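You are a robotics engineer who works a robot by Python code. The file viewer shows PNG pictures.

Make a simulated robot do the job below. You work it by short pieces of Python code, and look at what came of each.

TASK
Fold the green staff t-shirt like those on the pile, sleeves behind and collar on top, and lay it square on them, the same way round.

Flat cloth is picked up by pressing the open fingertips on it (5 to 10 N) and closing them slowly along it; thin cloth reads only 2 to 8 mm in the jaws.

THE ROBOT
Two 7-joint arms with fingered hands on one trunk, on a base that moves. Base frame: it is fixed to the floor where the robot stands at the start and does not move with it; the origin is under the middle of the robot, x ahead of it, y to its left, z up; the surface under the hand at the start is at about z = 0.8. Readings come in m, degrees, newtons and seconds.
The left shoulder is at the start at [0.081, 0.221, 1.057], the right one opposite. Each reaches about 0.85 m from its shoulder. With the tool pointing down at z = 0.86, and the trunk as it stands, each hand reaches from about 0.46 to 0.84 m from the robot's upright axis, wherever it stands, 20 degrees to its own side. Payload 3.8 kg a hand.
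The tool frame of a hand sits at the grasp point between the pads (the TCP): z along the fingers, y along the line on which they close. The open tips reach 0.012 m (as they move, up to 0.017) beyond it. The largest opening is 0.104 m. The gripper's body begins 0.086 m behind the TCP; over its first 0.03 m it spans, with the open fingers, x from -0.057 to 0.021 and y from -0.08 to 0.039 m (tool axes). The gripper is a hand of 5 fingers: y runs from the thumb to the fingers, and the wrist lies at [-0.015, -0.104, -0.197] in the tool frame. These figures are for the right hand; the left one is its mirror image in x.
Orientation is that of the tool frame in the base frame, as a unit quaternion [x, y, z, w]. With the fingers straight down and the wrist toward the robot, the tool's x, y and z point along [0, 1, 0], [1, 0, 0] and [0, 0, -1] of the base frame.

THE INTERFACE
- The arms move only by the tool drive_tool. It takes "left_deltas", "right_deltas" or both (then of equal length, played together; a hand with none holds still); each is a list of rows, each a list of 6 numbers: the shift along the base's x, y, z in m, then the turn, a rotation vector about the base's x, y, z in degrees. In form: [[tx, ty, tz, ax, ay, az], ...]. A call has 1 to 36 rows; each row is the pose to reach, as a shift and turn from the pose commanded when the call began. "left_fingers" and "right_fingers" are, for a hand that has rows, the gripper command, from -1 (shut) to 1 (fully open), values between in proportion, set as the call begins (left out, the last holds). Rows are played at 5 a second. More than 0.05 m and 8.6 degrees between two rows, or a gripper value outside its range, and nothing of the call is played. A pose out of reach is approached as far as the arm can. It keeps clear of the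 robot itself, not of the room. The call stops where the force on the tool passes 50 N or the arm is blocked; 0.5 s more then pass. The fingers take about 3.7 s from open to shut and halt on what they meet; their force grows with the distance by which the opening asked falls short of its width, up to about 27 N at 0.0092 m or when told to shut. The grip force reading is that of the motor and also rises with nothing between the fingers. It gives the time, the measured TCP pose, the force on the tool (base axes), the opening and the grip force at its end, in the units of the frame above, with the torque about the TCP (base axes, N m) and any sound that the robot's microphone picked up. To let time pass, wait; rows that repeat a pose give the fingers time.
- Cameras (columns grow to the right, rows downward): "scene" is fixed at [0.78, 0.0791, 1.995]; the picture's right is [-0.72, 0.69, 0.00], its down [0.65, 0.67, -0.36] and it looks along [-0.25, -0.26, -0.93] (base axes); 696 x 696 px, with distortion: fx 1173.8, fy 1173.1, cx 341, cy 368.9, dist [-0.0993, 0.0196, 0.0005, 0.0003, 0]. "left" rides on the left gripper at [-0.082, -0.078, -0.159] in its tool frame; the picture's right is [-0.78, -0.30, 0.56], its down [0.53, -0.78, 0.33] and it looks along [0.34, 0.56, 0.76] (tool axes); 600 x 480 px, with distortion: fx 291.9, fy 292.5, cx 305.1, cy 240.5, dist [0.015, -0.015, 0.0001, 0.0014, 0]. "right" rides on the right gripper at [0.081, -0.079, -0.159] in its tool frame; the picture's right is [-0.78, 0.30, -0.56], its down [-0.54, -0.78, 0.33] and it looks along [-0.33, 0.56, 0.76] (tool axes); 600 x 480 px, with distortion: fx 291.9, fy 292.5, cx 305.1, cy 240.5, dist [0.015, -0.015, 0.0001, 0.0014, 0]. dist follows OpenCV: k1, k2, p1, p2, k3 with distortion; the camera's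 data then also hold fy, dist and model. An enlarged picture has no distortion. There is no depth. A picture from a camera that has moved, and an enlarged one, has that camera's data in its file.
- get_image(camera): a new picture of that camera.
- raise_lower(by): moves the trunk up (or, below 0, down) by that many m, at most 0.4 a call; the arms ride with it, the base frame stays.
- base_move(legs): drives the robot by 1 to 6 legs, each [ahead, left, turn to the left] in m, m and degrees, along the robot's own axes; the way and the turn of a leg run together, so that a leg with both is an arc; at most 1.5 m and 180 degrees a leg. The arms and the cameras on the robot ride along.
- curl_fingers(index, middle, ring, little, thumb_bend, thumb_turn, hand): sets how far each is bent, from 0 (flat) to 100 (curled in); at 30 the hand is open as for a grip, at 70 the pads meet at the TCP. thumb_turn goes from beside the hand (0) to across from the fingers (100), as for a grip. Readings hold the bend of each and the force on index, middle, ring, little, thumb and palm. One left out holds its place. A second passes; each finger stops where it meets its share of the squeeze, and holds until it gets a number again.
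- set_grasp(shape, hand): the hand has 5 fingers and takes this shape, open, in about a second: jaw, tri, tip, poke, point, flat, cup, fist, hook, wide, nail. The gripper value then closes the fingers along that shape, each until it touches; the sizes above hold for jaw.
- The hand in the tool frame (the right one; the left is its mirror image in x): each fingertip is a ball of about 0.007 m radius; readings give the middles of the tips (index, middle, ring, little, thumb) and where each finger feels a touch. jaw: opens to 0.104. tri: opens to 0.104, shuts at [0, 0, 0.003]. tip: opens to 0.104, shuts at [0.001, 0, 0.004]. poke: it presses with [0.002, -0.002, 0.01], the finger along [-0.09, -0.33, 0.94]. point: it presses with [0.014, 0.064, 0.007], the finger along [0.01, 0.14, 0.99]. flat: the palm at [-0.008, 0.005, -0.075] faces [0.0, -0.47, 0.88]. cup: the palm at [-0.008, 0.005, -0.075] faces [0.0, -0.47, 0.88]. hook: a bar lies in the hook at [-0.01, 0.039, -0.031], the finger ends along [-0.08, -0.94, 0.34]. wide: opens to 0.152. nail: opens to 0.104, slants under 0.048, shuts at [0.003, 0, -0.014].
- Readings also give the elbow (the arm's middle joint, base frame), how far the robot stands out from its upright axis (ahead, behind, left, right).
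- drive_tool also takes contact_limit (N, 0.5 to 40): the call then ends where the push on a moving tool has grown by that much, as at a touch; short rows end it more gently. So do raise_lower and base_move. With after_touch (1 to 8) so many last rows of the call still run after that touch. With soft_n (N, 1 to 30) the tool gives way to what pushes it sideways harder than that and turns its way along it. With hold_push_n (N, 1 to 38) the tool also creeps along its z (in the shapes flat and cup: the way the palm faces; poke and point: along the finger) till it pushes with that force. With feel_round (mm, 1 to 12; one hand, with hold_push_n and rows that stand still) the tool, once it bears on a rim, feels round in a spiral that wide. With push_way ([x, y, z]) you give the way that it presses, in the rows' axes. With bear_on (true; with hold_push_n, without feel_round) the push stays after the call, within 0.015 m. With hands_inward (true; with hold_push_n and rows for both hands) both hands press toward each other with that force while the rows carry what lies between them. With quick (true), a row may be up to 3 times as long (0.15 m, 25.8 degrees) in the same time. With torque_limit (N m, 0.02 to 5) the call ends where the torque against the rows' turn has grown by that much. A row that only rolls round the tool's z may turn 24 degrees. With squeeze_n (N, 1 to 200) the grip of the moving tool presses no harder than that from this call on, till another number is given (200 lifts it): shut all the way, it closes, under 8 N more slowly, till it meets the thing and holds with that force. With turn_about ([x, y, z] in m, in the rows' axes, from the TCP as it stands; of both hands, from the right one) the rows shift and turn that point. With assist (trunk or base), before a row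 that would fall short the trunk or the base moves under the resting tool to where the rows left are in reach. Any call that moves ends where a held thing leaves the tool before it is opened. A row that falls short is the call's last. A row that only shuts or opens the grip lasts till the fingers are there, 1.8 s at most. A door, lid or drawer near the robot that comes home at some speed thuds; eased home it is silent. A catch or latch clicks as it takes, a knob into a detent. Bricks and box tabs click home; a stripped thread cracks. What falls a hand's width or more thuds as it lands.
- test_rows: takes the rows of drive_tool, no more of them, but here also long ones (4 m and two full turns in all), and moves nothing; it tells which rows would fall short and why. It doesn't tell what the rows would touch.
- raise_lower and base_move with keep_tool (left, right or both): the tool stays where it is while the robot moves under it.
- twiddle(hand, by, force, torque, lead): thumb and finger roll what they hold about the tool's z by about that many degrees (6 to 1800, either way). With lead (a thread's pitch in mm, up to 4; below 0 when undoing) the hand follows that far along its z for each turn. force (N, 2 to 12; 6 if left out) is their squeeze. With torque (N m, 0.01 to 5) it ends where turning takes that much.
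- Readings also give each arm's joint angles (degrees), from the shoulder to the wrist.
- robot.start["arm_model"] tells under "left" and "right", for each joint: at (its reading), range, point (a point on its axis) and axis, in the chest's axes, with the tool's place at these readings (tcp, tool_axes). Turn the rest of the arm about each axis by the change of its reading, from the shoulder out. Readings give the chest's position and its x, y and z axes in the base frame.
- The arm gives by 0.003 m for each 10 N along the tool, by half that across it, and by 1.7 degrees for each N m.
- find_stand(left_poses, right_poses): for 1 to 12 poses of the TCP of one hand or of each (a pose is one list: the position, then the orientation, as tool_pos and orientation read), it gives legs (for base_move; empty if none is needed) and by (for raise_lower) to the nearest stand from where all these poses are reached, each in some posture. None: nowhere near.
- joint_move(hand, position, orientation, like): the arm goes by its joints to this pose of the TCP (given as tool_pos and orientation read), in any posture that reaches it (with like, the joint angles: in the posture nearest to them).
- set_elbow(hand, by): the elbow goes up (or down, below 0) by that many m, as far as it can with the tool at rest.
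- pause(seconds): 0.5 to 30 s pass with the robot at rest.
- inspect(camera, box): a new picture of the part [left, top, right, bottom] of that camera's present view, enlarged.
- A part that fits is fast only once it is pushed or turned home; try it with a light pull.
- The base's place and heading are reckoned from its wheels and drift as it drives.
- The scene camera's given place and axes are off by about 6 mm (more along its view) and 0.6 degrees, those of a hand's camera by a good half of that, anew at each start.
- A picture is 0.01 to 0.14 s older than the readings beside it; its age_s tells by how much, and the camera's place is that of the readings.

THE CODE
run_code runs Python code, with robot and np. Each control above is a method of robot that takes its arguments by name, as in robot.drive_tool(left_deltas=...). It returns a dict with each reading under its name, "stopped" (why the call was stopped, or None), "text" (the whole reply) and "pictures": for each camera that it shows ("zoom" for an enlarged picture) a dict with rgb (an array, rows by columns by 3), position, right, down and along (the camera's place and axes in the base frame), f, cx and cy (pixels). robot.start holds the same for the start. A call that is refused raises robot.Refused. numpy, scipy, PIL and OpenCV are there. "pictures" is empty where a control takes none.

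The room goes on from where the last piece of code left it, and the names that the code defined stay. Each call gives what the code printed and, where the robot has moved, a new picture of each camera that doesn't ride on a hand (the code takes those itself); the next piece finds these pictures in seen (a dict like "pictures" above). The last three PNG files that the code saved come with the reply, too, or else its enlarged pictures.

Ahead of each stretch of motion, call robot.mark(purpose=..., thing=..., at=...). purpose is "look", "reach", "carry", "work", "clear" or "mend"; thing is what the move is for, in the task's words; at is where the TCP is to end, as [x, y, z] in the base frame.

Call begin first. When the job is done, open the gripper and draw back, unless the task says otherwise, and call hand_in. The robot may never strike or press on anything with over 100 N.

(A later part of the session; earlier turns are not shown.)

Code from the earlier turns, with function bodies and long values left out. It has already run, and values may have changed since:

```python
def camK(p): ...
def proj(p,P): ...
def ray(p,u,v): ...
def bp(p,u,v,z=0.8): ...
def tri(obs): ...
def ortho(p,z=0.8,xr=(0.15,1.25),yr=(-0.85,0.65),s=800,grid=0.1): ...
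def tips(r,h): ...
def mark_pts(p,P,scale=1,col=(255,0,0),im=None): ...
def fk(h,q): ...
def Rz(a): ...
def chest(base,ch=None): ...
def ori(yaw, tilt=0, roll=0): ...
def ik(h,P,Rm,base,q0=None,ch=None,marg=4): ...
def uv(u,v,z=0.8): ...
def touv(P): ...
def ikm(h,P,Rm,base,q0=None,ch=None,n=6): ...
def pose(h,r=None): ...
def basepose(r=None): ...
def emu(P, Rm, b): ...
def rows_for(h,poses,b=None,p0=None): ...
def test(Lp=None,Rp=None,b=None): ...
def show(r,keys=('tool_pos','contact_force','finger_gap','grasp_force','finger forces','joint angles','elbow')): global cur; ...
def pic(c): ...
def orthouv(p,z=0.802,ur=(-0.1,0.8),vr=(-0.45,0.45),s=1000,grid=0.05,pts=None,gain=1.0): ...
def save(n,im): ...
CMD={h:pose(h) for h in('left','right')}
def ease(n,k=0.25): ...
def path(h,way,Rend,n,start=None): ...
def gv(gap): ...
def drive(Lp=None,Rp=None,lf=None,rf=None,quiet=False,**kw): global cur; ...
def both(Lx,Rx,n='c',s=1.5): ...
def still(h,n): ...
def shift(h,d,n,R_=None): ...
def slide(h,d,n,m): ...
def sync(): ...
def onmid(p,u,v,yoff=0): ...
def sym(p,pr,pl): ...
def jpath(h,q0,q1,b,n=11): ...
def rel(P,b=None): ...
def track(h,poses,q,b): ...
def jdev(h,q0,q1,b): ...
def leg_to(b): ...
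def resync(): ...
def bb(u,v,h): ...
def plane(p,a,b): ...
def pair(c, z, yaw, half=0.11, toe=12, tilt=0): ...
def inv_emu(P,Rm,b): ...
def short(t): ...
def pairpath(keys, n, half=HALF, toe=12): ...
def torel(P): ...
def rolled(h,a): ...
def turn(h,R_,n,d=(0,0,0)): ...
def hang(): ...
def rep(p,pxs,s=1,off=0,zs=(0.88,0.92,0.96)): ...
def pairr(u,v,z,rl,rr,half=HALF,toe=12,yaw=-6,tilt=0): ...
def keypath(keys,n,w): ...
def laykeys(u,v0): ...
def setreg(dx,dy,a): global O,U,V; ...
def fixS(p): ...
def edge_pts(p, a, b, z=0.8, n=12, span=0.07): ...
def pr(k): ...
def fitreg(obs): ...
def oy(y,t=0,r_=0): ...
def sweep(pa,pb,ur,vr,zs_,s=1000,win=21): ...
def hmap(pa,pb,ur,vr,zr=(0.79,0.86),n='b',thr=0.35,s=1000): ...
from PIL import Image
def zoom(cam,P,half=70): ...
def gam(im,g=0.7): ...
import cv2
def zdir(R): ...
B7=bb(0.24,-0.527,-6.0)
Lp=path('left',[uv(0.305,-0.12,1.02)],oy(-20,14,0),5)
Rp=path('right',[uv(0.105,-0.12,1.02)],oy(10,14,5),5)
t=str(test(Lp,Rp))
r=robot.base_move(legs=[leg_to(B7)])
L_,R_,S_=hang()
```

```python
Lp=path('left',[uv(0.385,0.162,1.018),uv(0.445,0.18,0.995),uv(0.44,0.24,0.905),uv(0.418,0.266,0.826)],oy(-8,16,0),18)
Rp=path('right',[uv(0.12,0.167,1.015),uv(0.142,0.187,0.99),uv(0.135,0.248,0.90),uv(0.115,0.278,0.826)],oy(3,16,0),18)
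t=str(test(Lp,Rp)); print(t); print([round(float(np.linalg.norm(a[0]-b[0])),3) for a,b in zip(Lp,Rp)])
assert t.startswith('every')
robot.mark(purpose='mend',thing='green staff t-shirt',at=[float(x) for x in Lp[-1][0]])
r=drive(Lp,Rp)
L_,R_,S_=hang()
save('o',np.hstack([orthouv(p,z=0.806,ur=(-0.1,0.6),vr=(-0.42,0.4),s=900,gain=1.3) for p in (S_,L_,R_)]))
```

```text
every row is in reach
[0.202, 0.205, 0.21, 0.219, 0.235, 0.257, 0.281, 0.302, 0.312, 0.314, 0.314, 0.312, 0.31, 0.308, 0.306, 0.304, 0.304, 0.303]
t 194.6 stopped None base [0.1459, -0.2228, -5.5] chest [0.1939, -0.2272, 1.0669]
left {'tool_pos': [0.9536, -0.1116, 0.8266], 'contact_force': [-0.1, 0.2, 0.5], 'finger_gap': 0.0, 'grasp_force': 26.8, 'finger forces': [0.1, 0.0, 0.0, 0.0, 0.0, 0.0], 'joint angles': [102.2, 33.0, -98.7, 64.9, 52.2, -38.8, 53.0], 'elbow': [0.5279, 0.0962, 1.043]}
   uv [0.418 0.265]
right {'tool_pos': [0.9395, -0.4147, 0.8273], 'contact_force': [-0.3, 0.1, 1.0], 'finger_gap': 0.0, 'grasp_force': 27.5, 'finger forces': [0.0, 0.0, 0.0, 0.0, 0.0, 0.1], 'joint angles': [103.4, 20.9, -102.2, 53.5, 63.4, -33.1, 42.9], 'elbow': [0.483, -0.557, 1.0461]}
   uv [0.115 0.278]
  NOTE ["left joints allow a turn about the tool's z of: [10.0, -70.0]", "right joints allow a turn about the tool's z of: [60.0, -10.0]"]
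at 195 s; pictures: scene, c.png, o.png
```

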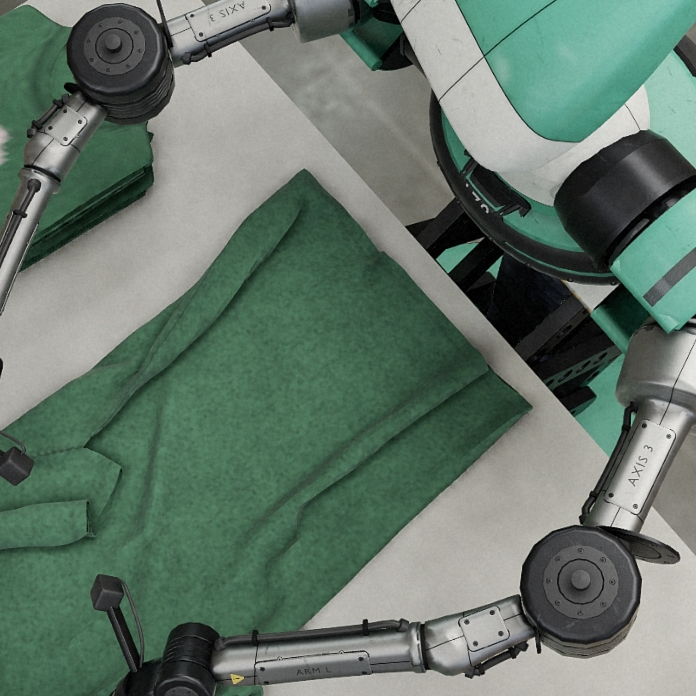

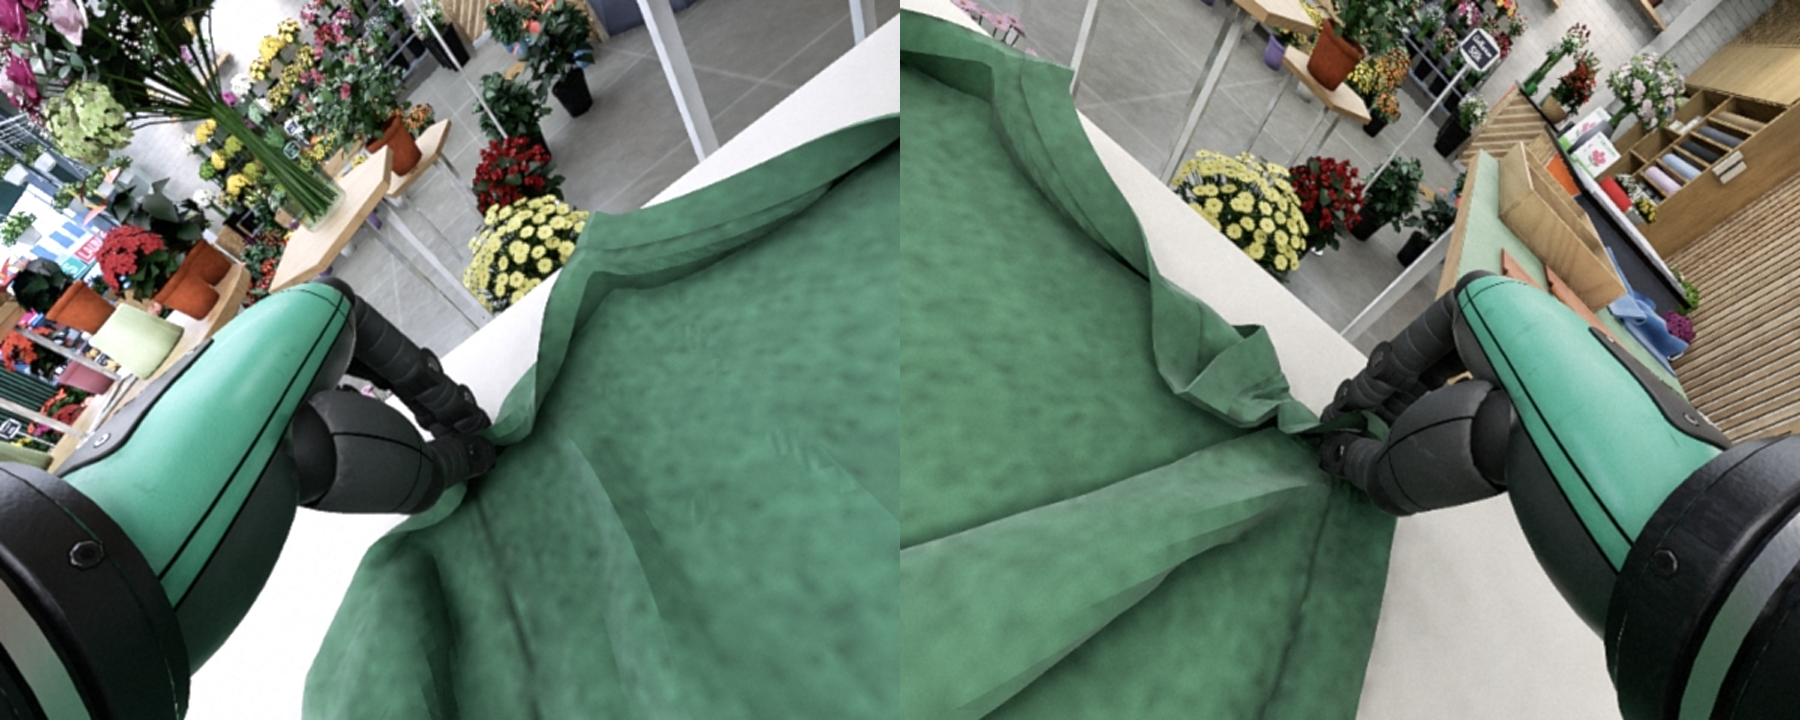

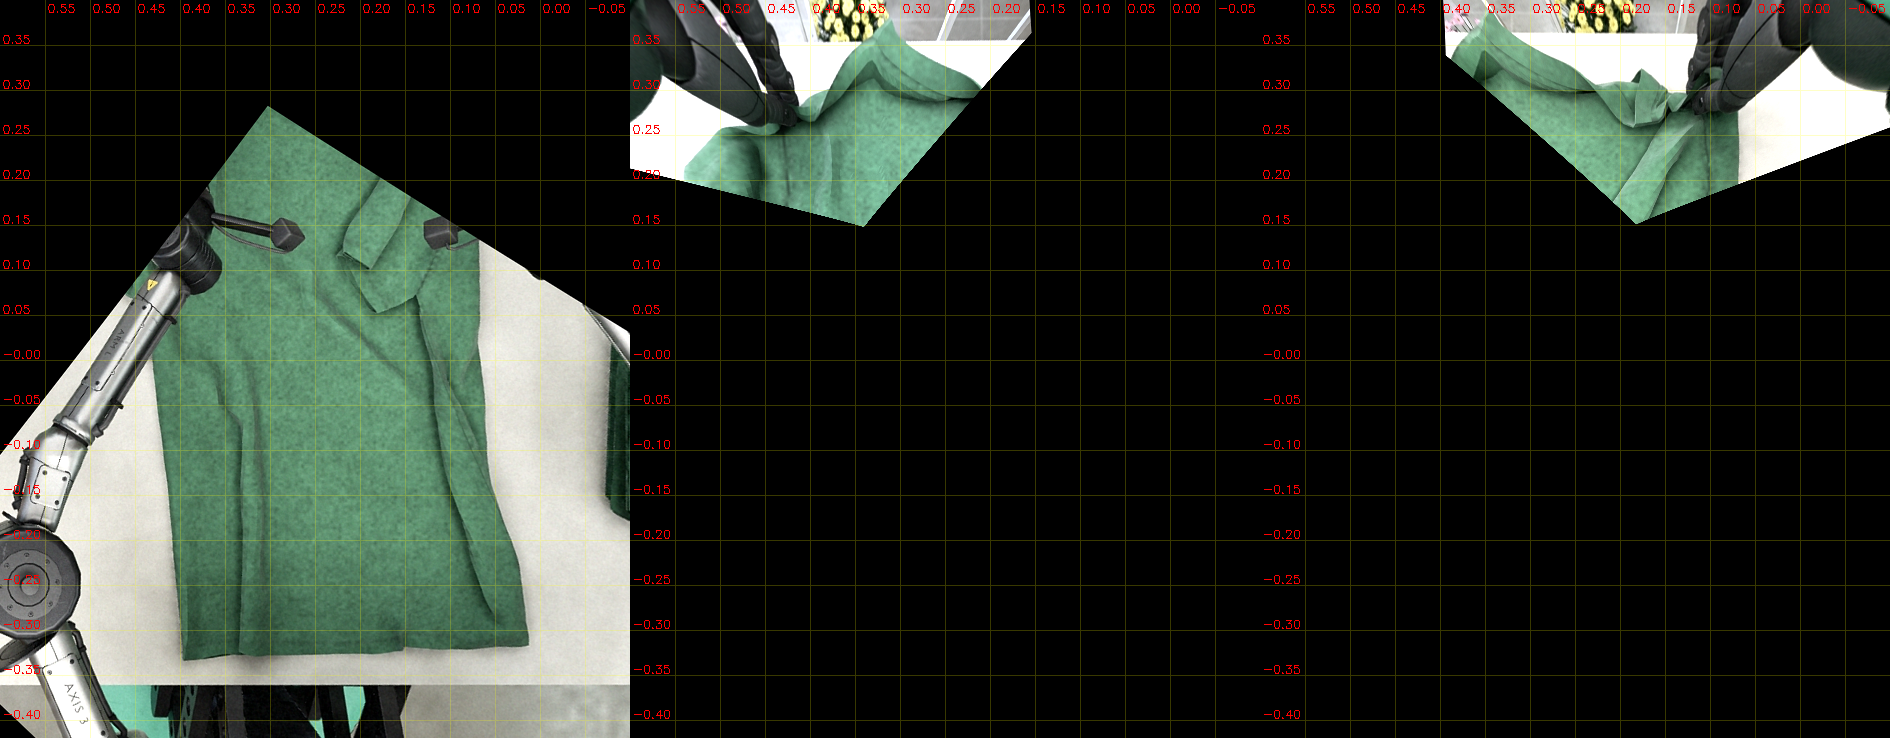

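```python
print(gv(0.046))
robot.mark(purpose='mend',thing='sleeves of the green staff t-shirt',at=[float(x) for x in uv(0.50,0.09,0.93)])
def hold(p,n): return [p]*n
L0p=CMD['left']; R0p=CMD['right']
Lp=hold(L0p,3)+path('left',[uv(0.418,0.28,0.828),uv(0.418,0.295,0.833)],L0p[1],4)
Rp=hold(R0p,3)+path('right',[uv(0.115,0.29,0.829),uv(0.115,0.305,0.834)],R0p[1],4)
Lp+=path('left',[uv(0.425,0.285,0.885),uv(0.46,0.20,0.925),uv(0.50,0.09,0.93)],oy(-15,0,0),12,start=Lp[-1])
Rp+=path('right',[uv(0.117,0.292,0.885),uv(0.135,0.19,0.925),uv(0.15,0.06,0.93)],oy(10,0,0),12,start=Rp[-1])
t=str(test(Lp,Rp)); print(t)
assert t.startswith('every')
r=drive(Lp,Rp,lf=gv(0.046),rf=gv(0.046))
L_,R_,S_=hang()
save('o',np.hstack([orthouv(p,z=0.806,ur=(-0.02,0.66),vr=(-0.1,0.4),s=1300,gain=1.3) for p in (L_,R_)]))
```

```text
-0.11538461538461531
every row is in reach
t 200.5 stopped None base [0.1459, -0.2228, -5.5] chest [0.1937, -0.2273, 1.0682]
left {'tool_pos': [0.7859, -0.0147, 0.9302], 'contact_force': [0.0, -0.1, 0.2], 'finger_gap': 0.0456, 'grasp_force': 0.0, 'finger forces': [0.0, 0.0, 0.1, 0.1, 0.1, 0.0], 'joint angles': [116.9, 64.8, -94.1, 101.3, 77.8, -63.7, 32.0], 'elbow': [0.4279, 0.224, 1.089]}
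   uv [0.5  0.09]
right {'tool_pos': [0.7252, -0.36, 0.9297], 'contact_force': [0.3, -0.2, 0.1], 'finger_gap': 0.0462, 'grasp_force': 0.0, 'finger forces': [0.1, 0.0, 0.0, 0.1, 0.1, 0.1], 'joint angles': [123.0, 42.4, -100.6, 105.1, 75.4, -63.0, 51.5], 'elbow': [0.415, -0.649, 1.1288]}
   uv [0.151 0.059]
  NOTE ["left joints allow a turn about the tool's z of: [110.0, -150.0]", "right joints allow a turn about the tool's z of: [140.0, -130.0]"]
at 201 s; pictures: scene, c.png, o.png
```

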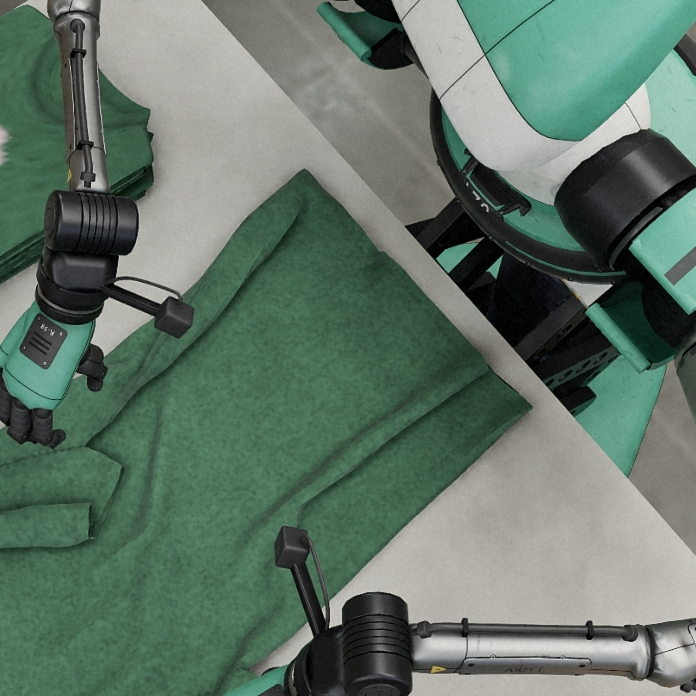

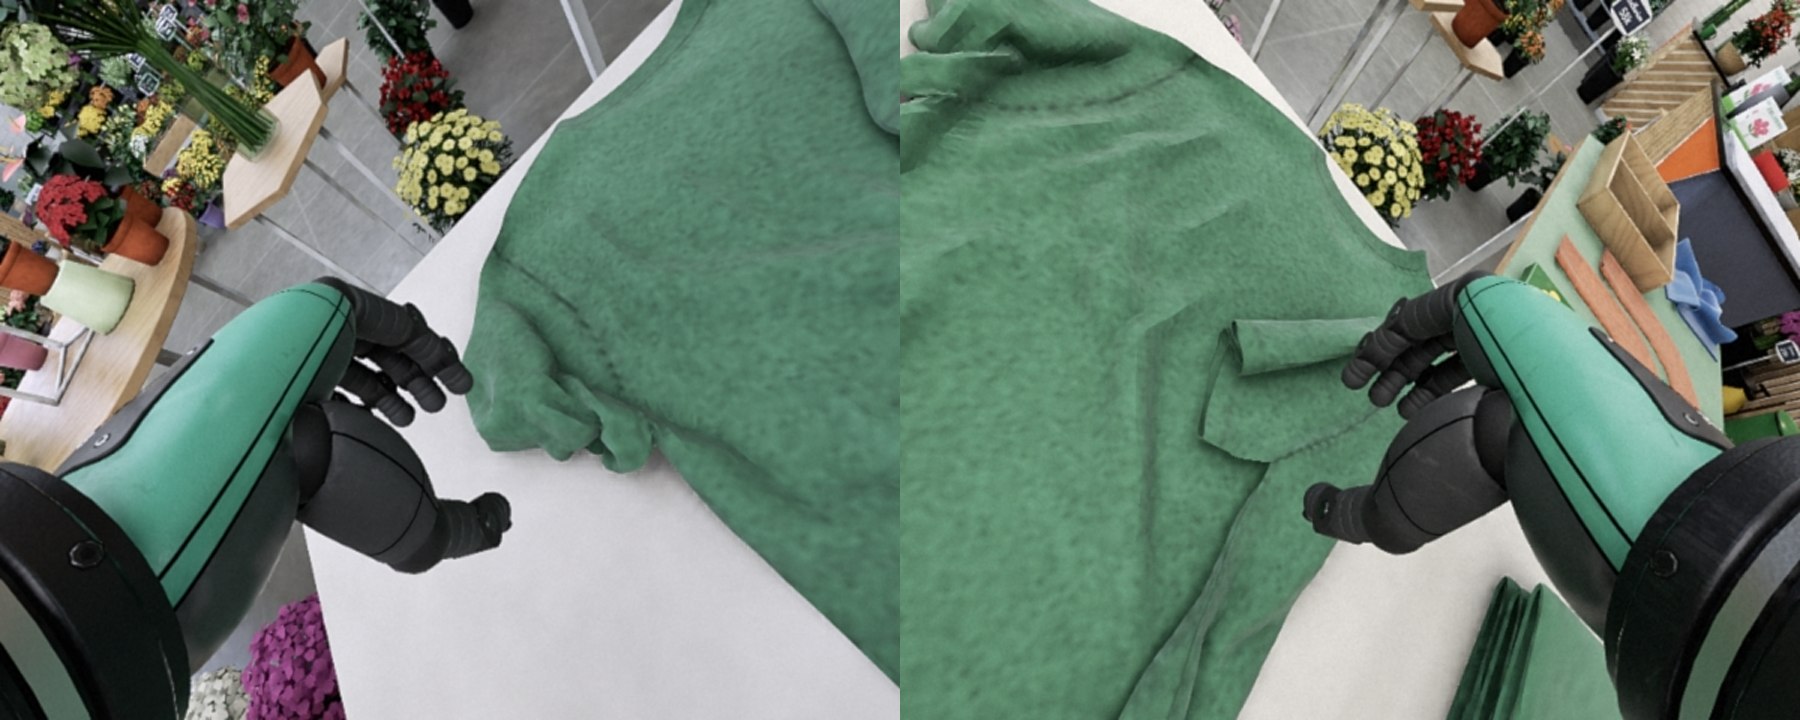

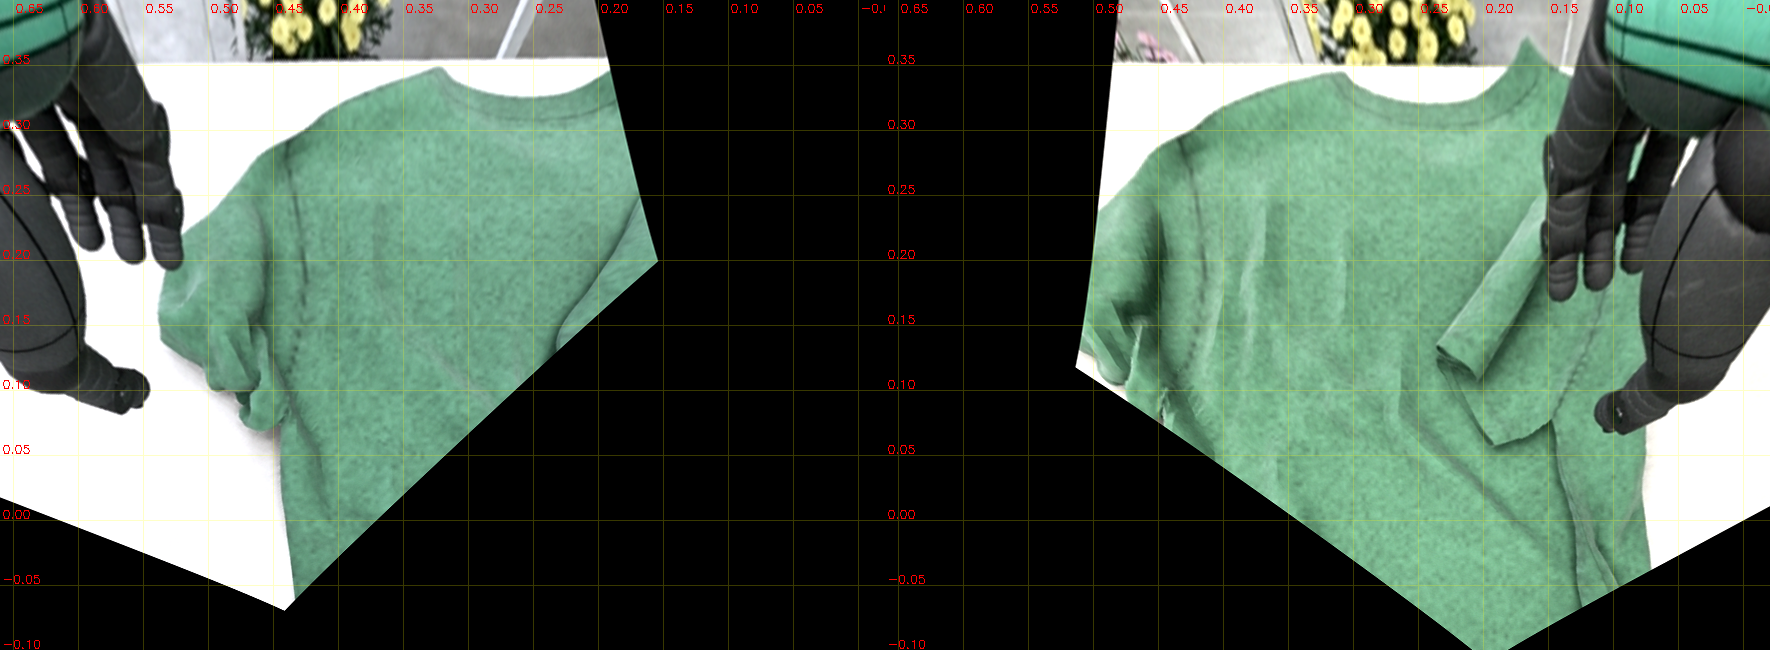

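```python
za=zoom('right',uv(0.195,0.14,0.81),60); zb=zoom('scene',uv(0.19,0.11,0.81),70); zc=zoom('left',uv(0.49,0.15,0.81),80); zd=zoom('right',uv(0.47,0.16,0.81),55)
def pad(im,h=480,w=600):
    im=cv2.resize(np.array(im),(int(im.shape[1]*h/im.shape[0]),h),interpolation=cv2.INTER_CUBIC); o=np.zeros((h,w,3),np.uint8); o[:,:min(w,im.shape[1])]=im[:,:w]; return o
Image.fromarray(np.vstack([np.hstack([pad(gam(za['rgb'])),pad(gam(zb['rgb']))]),np.hstack([pad(gam(zc['rgb'])),pad(gam(zd['rgb']))])])).resize((1800,1440),Image.LANCZOS).save('z.png')
save('o',np.hstack([orthouv(p,z=0.81,ur=(0.05,0.3),vr=(0.0,0.27),s=3200,grid=0.025,gain=1.4) for p in (za,zb)]))
```

```text
at 201 s; pictures: z.png, o.png
```

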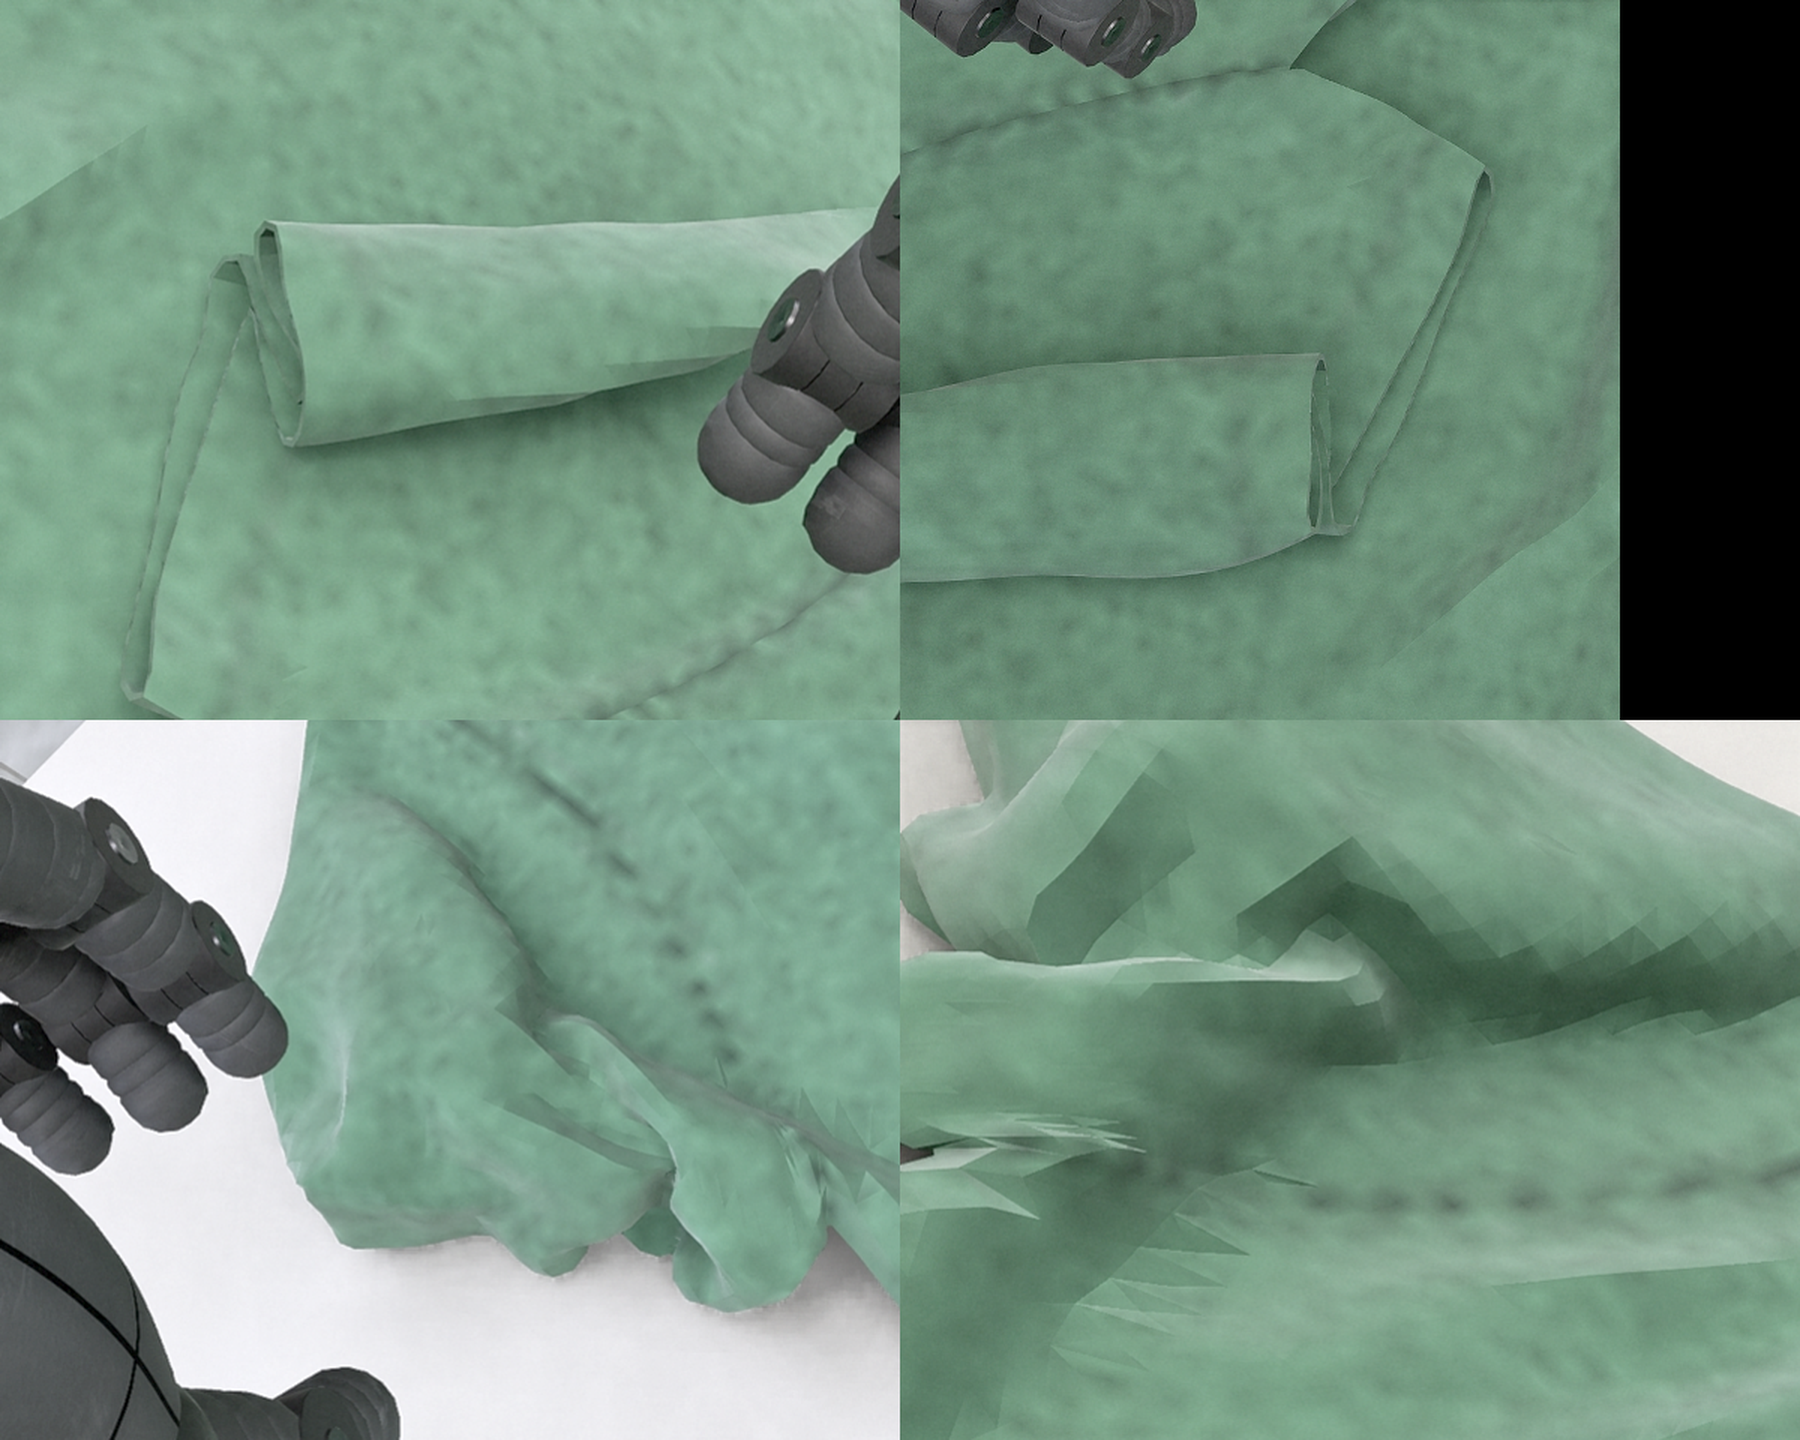

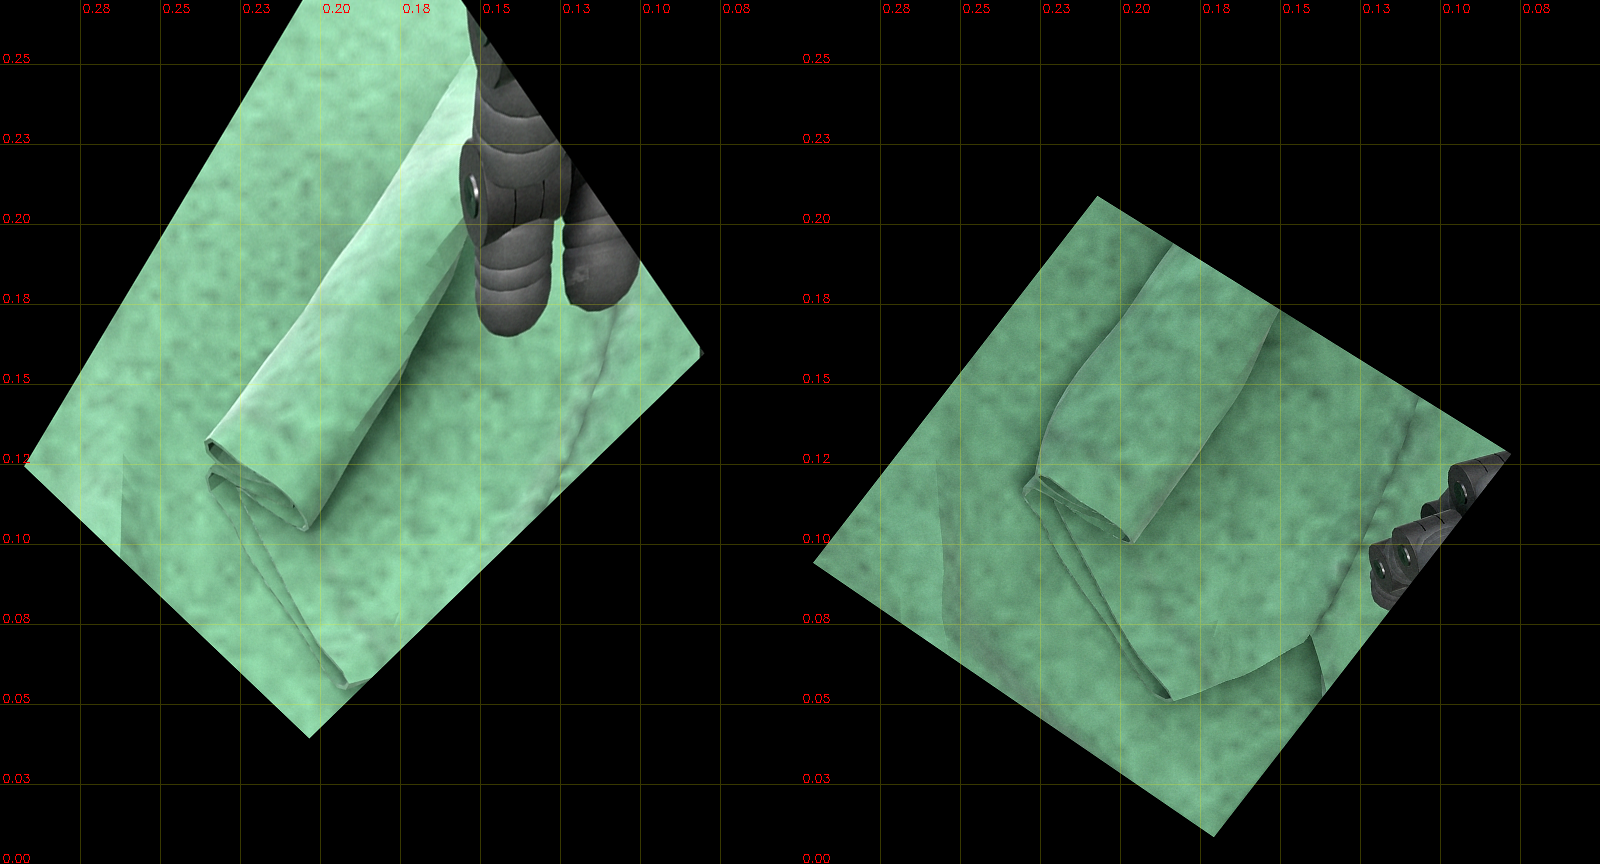

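```python
print(r['right_fingertips'], r['left_fingertips'])
# heights of roll by triangulation (scene vs right cam), relative to the flat cuff corner
def px_from_ortho(p,u,v,z): return np.array(proj(p,uv(u,v,z))).ravel()[:2]
def tri2(a,ua,b,ub,z=0.81,off=(0,0)):
    pa=px_from_ortho(a,*ua,z); pb=px_from_ortho(b,ub[0],ub[1],z)
    A0=np.array(a['position']); A1=uv(*ua,z); B0=np.array(b['position'])+uv(*off,0)-uv(0,0,0); B1=uv(ub[0]+off[0],ub[1]+off[1],z)
    da=(A1-A0)/np.linalg.norm(A1-A0); db=(B1-B0)/np.linalg.norm(B1-B0)
    s=np.linalg.lstsq(np.c_[da,-db],B0-A0,rcond=None)[0]; P=A0+s[0]*da; Q=B0+s[1]*db
    return np.round(touv(P),4),round(P[2],4),round(np.linalg.norm(P-Q),4)
f=lambda x,y,x0=0:(0.3-(x-x0)/3200,0.27-y/3200)
c_r,c_s=f(346,688),f(1171,700,800); off=np.array(c_r)-np.array(c_s); print(off)
print('top left',tri2(za,f(207,441),zb,f(1040,474,800),off=off))
print('top right',tri2(za,f(305,530),zb,f(1132,543,800),off=off))
print('low',tri2(za,f(208,480),zb,f(1024,490,800),off=off))
Rp=path('right',[uv(0.185,0.135,0.875),uv(0.195,0.15,0.832)],oy(51,0,0),9)
print(test(None,Rp))
```

```text
[[0.0056, 0.0302, 0.0037], [-0.0112, 0.0299, 0.0036], [-0.0266, 0.0302, 0.0003], [-0.0428, 0.0331, -0.0113], [-0.0008, -0.0313, 0.0032]] [[-0.0064, 0.0296, 0.0043], [0.0107, 0.0301, 0.003], [0.0281, 0.0294, 0.0003], [0.0414, 0.0327, -0.0121], [0.0001, -0.032, 0.0024]]
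[0.0078125 0.00375  ]
top left (array([0.234, 0.126]), np.float64(0.8197), np.float64(0.0017))
top right (array([0.205, 0.104]), np.float64(0.811), np.float64(0.0003))
low (array([0.235, 0.122]), np.float64(0.8068), np.float64(0.0018))
every row is in reach
at 201 s; pictures: scene
```

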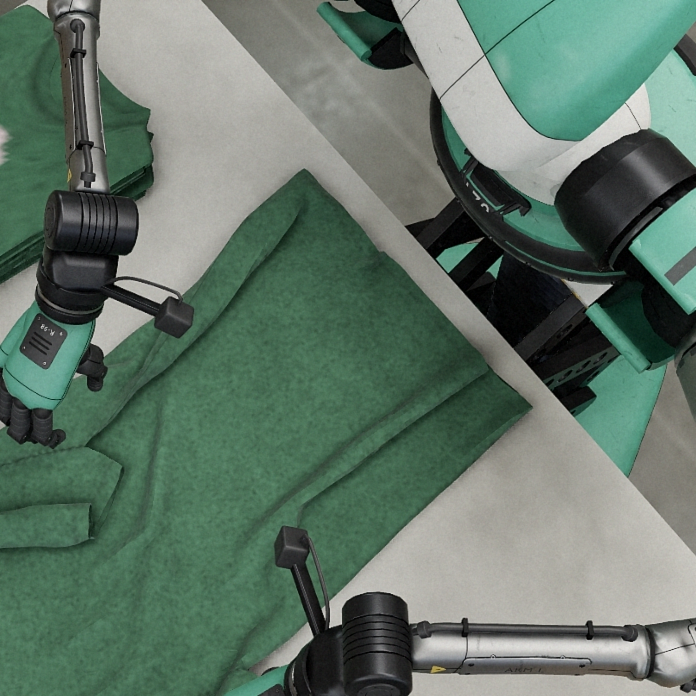

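```python
robot.mark(purpose='mend',thing='right sleeve of the green staff t-shirt',at=[float(x) for x in uv(0.195,0.15,0.819)])
r=drive(None,Rp,rf=gv(0.05),quiet=True)
r=drive(None,path('right',[uv(0.195,0.15,0.8165)],CMD['right'][1],8),contact_limit=1.2)
za=zoom('right',uv(0.195,0.15,0.812),95); zb=zoom('left',uv(0.22,0.15,0.81),70)
Image.fromarray(np.hstack([pad(gam(za['rgb'])),pad(gam(zb['rgb']))])).resize((1800,720),Image.LANCZOS).save('z.png')
```

```text
NOTE ["right joints allow a turn about the tool's z of: [130.0, -30.0]"]
t 205.2 stopped stopped in row 8 (right hand): the force on the tool changed by as much as was asked; the commanded pose now lies on the row's line, as far along as the tool got base [0.1459, -0.2228, -5.5] chest [0.1935, -0.2273, 1.068]
left {'tool_pos': [0.7857, -0.0148, 0.9303], 'contact_force': [-0.1, 0.1, 0.3], 'finger_gap': 0.0456, 'grasp_force': 0.1, 'finger forces': [0.0, 0.1, 0.0, 0.0, 0.0, 0.0], 'joint angles': [116.9, 64.8, -94.1, 101.3, 77.8, -63.7, 32.0], 'elbow': [0.4279, 0.224, 1.089]}
   uv [0.5   0.089]
right {'tool_pos': [0.8192, -0.3231, 0.8172], 'contact_force': [-0.1, -0.4, 2.1], 'finger_gap': 0.05, 'grasp_force': 0.1, 'finger forces': [0.1, 0.0, 0.0, 0.0, 0.0, 0.0], 'joint angles': [100.8, 23.8, -91.8, 63.1, 102.4, -51.0, -23.7], 'elbow': [0.477, -0.5703, 1.0401]}
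   uv [0.196 0.15 ]
  NOTE ["right joints allow a turn about the tool's z of: [130.0, -30.0]", "stopped in row 8 (right hand): the force on the tool changed by as much as was asked; the commanded pose now lies on the row's line, as far along as the tool got"]
at 205 s; pictures: scene, z.png
```

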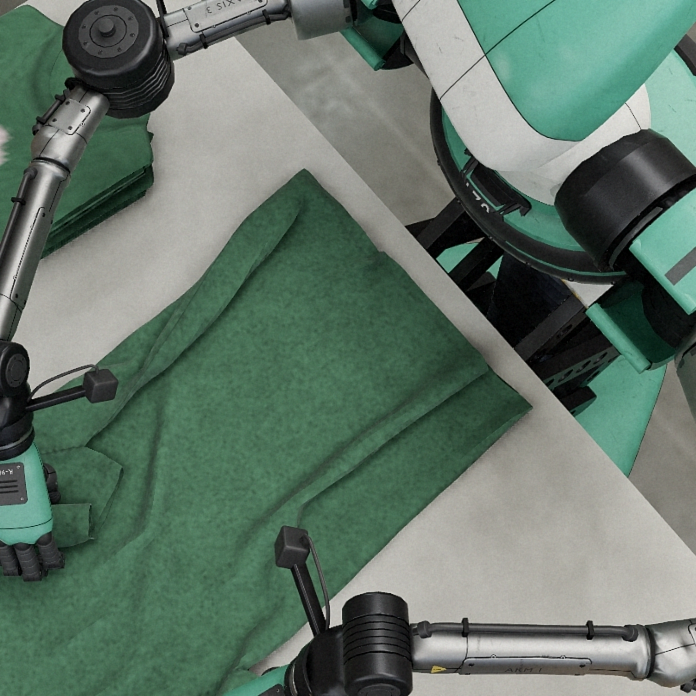

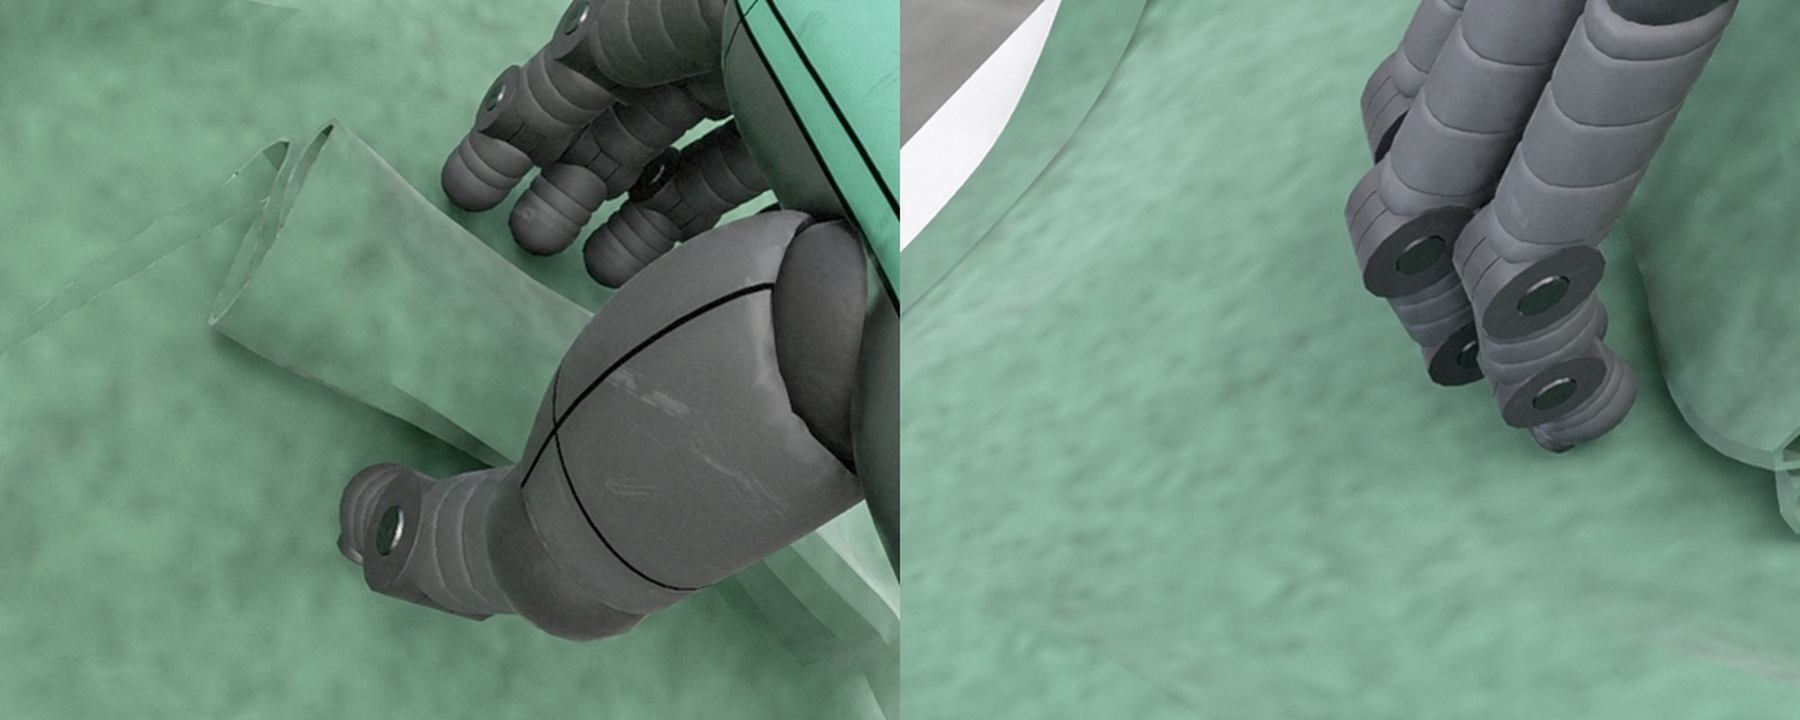

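```python
P0,Rr=CMD['right']; print(P0)
P1=P0.copy(); P1[2]=0.8195
Rp=[(P1,Rr)]*10+path('right',[uv(0.199,0.152,0.852)],Rr,4,start=(P1,Rr))
r=drive(None,Rp,rf=-1)
L_,R_,S_=hang()
zb=zoom('left',uv(0.2,0.15,0.82),70); za=zoom('right',uv(0.2,0.15,0.83),95)
Image.fromarray(np.hstack([pad(gam(za['rgb'])),pad(gam(zb['rgb']))])).resize((1800,720),Image.LANCZOS).save('z.png')
```

```text
[ 0.8192 -0.3231  0.8172]
t 208.5 stopped None base [0.1459, -0.2228, -5.5] chest [0.1938, -0.2274, 1.0679]
left {'tool_pos': [0.7859, -0.0148, 0.9302], 'contact_force': [0.1, 0.0, 0.3], 'finger_gap': 0.0456, 'grasp_force': 0.1, 'finger forces': [0.0, 0.1, 0.1, 0.1, 0.0, 0.1], 'joint angles': [116.9, 64.8, -94.1, 101.3, 77.8, -63.7, 32.0], 'elbow': [0.4279, 0.224, 1.089]}
   uv [0.5  0.09]
right {'tool_pos': [0.8209, -0.3209, 0.8518], 'contact_force': [0.1, -0.4, -0.2], 'finger_gap': 0.0, 'grasp_force': 27.1, 'finger forces': [0.0, 0.0, 0.0, 0.0, 0.0, 0.0], 'joint angles': [103.4, 23.6, -90.0, 63.1, 102.5, -54.4, -22.5], 'elbow': [0.4779, -0.569, 1.0539]}
   uv [0.198 0.151]
  NOTE ["right joints allow a turn about the tool's z of: [130.0, -30.0]"]
at 208 s; pictures: scene, c.png, z.png
```

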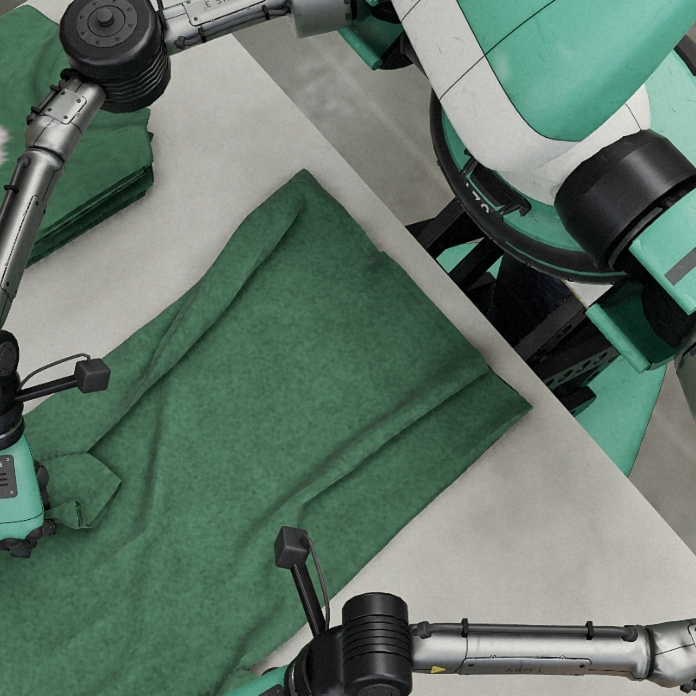

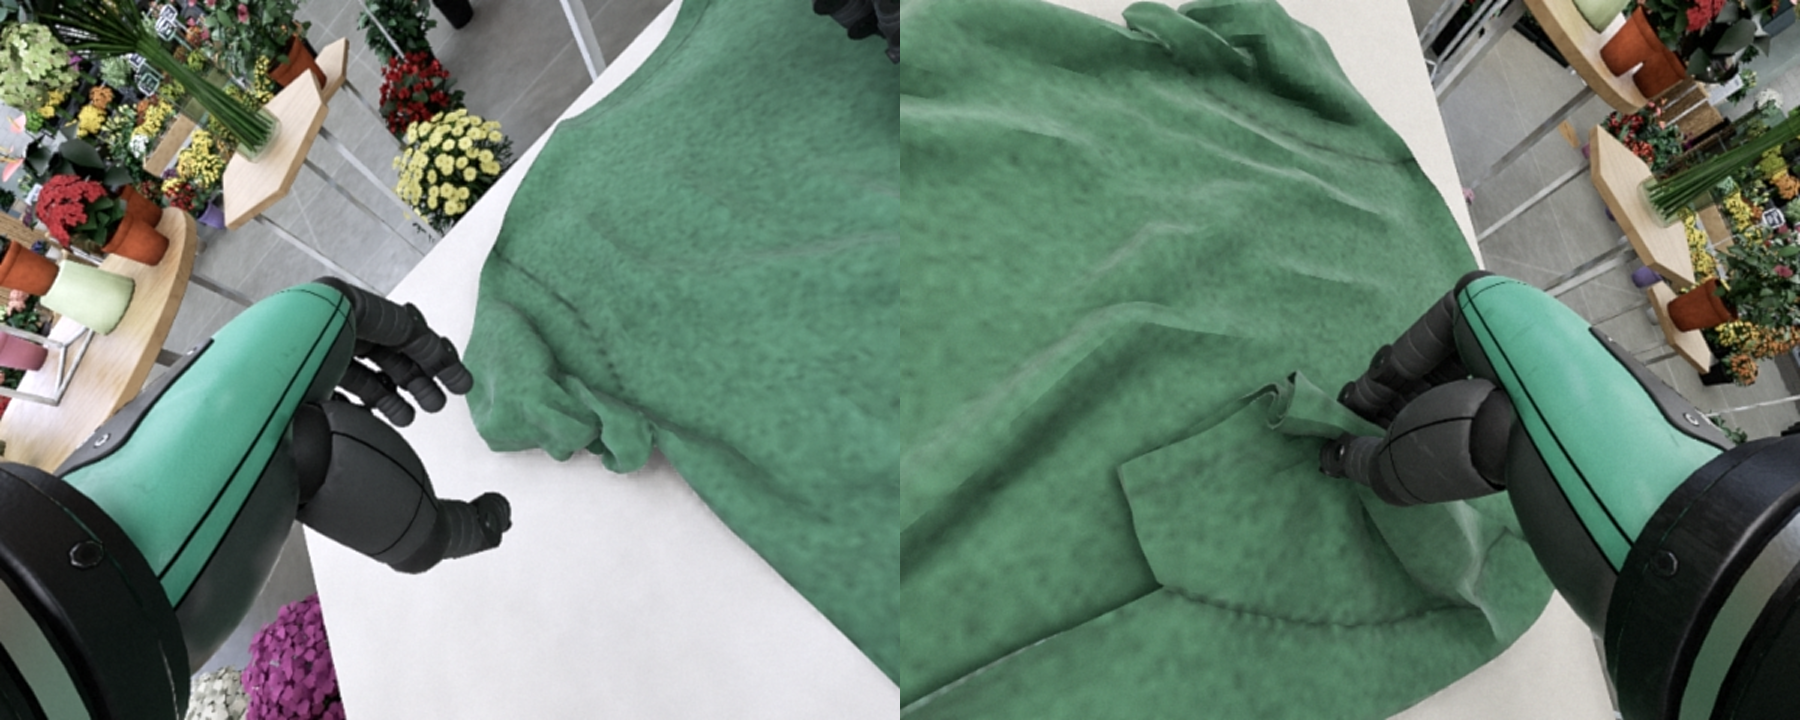

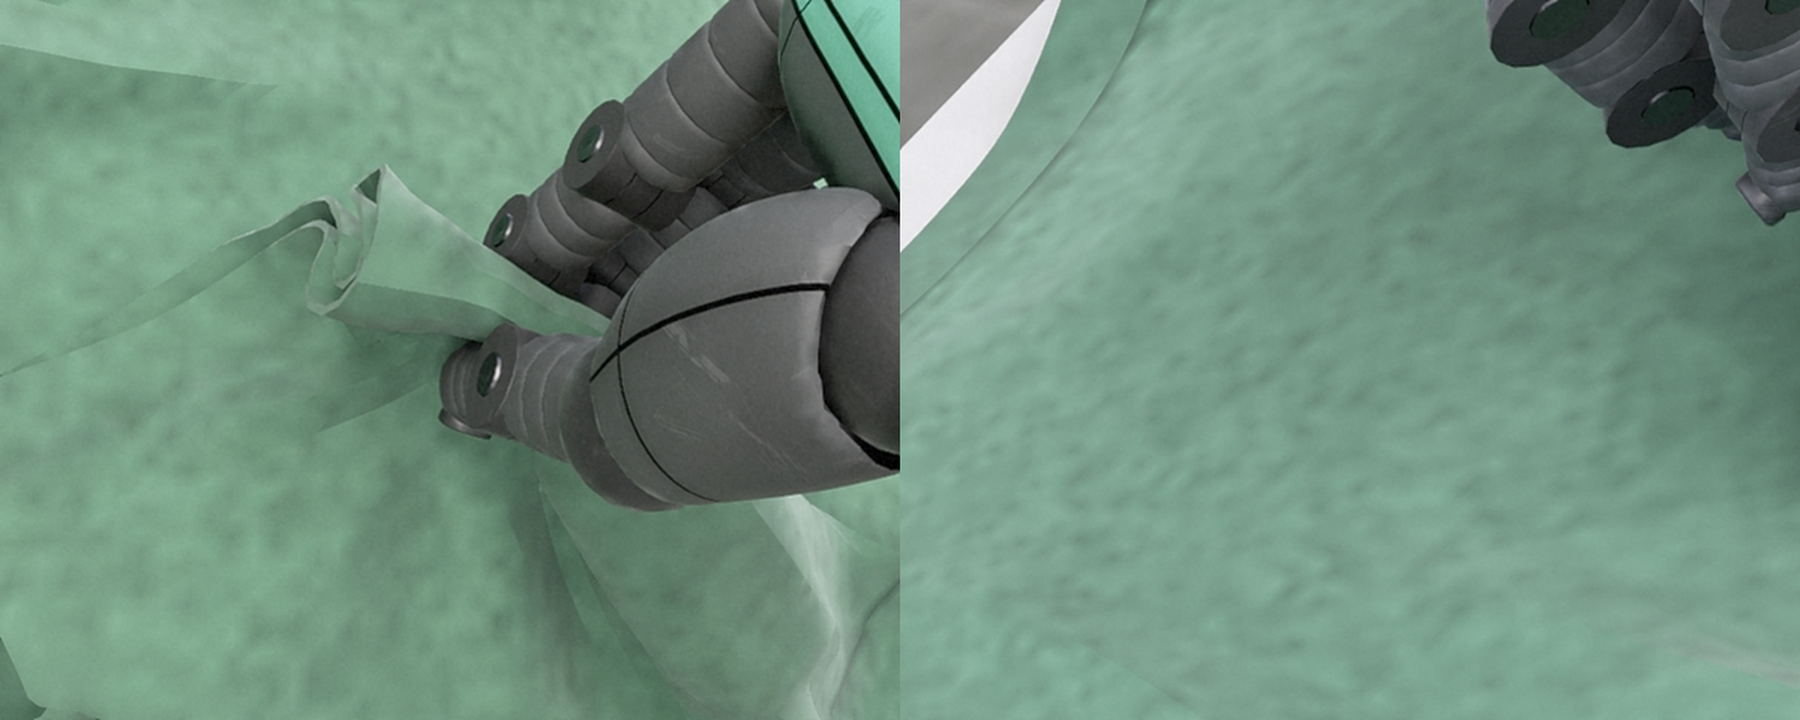

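```python
Rp=path('right',[uv(0.225,0.152,0.856),uv(0.252,0.152,0.832)],oy(45,0,0),7)
robot.mark(purpose='mend',thing='right sleeve of the green staff t-shirt',at=[float(x) for x in Rp[-1][0]])
r=drive(None,Rp,quiet=True)
L_,R_,S_=hang()
save('o',np.hstack([orthouv(p,z=0.806,ur=(-0.02,0.5),vr=(-0.15,0.4),s=1150,gain=1.3) for p in (S_,L_,R_)]))
```

```text
NOTE ["right joints allow a turn about the tool's z of: [110.0, -30.0]"]
at 210 s; pictures: scene, c.png, o.png
```

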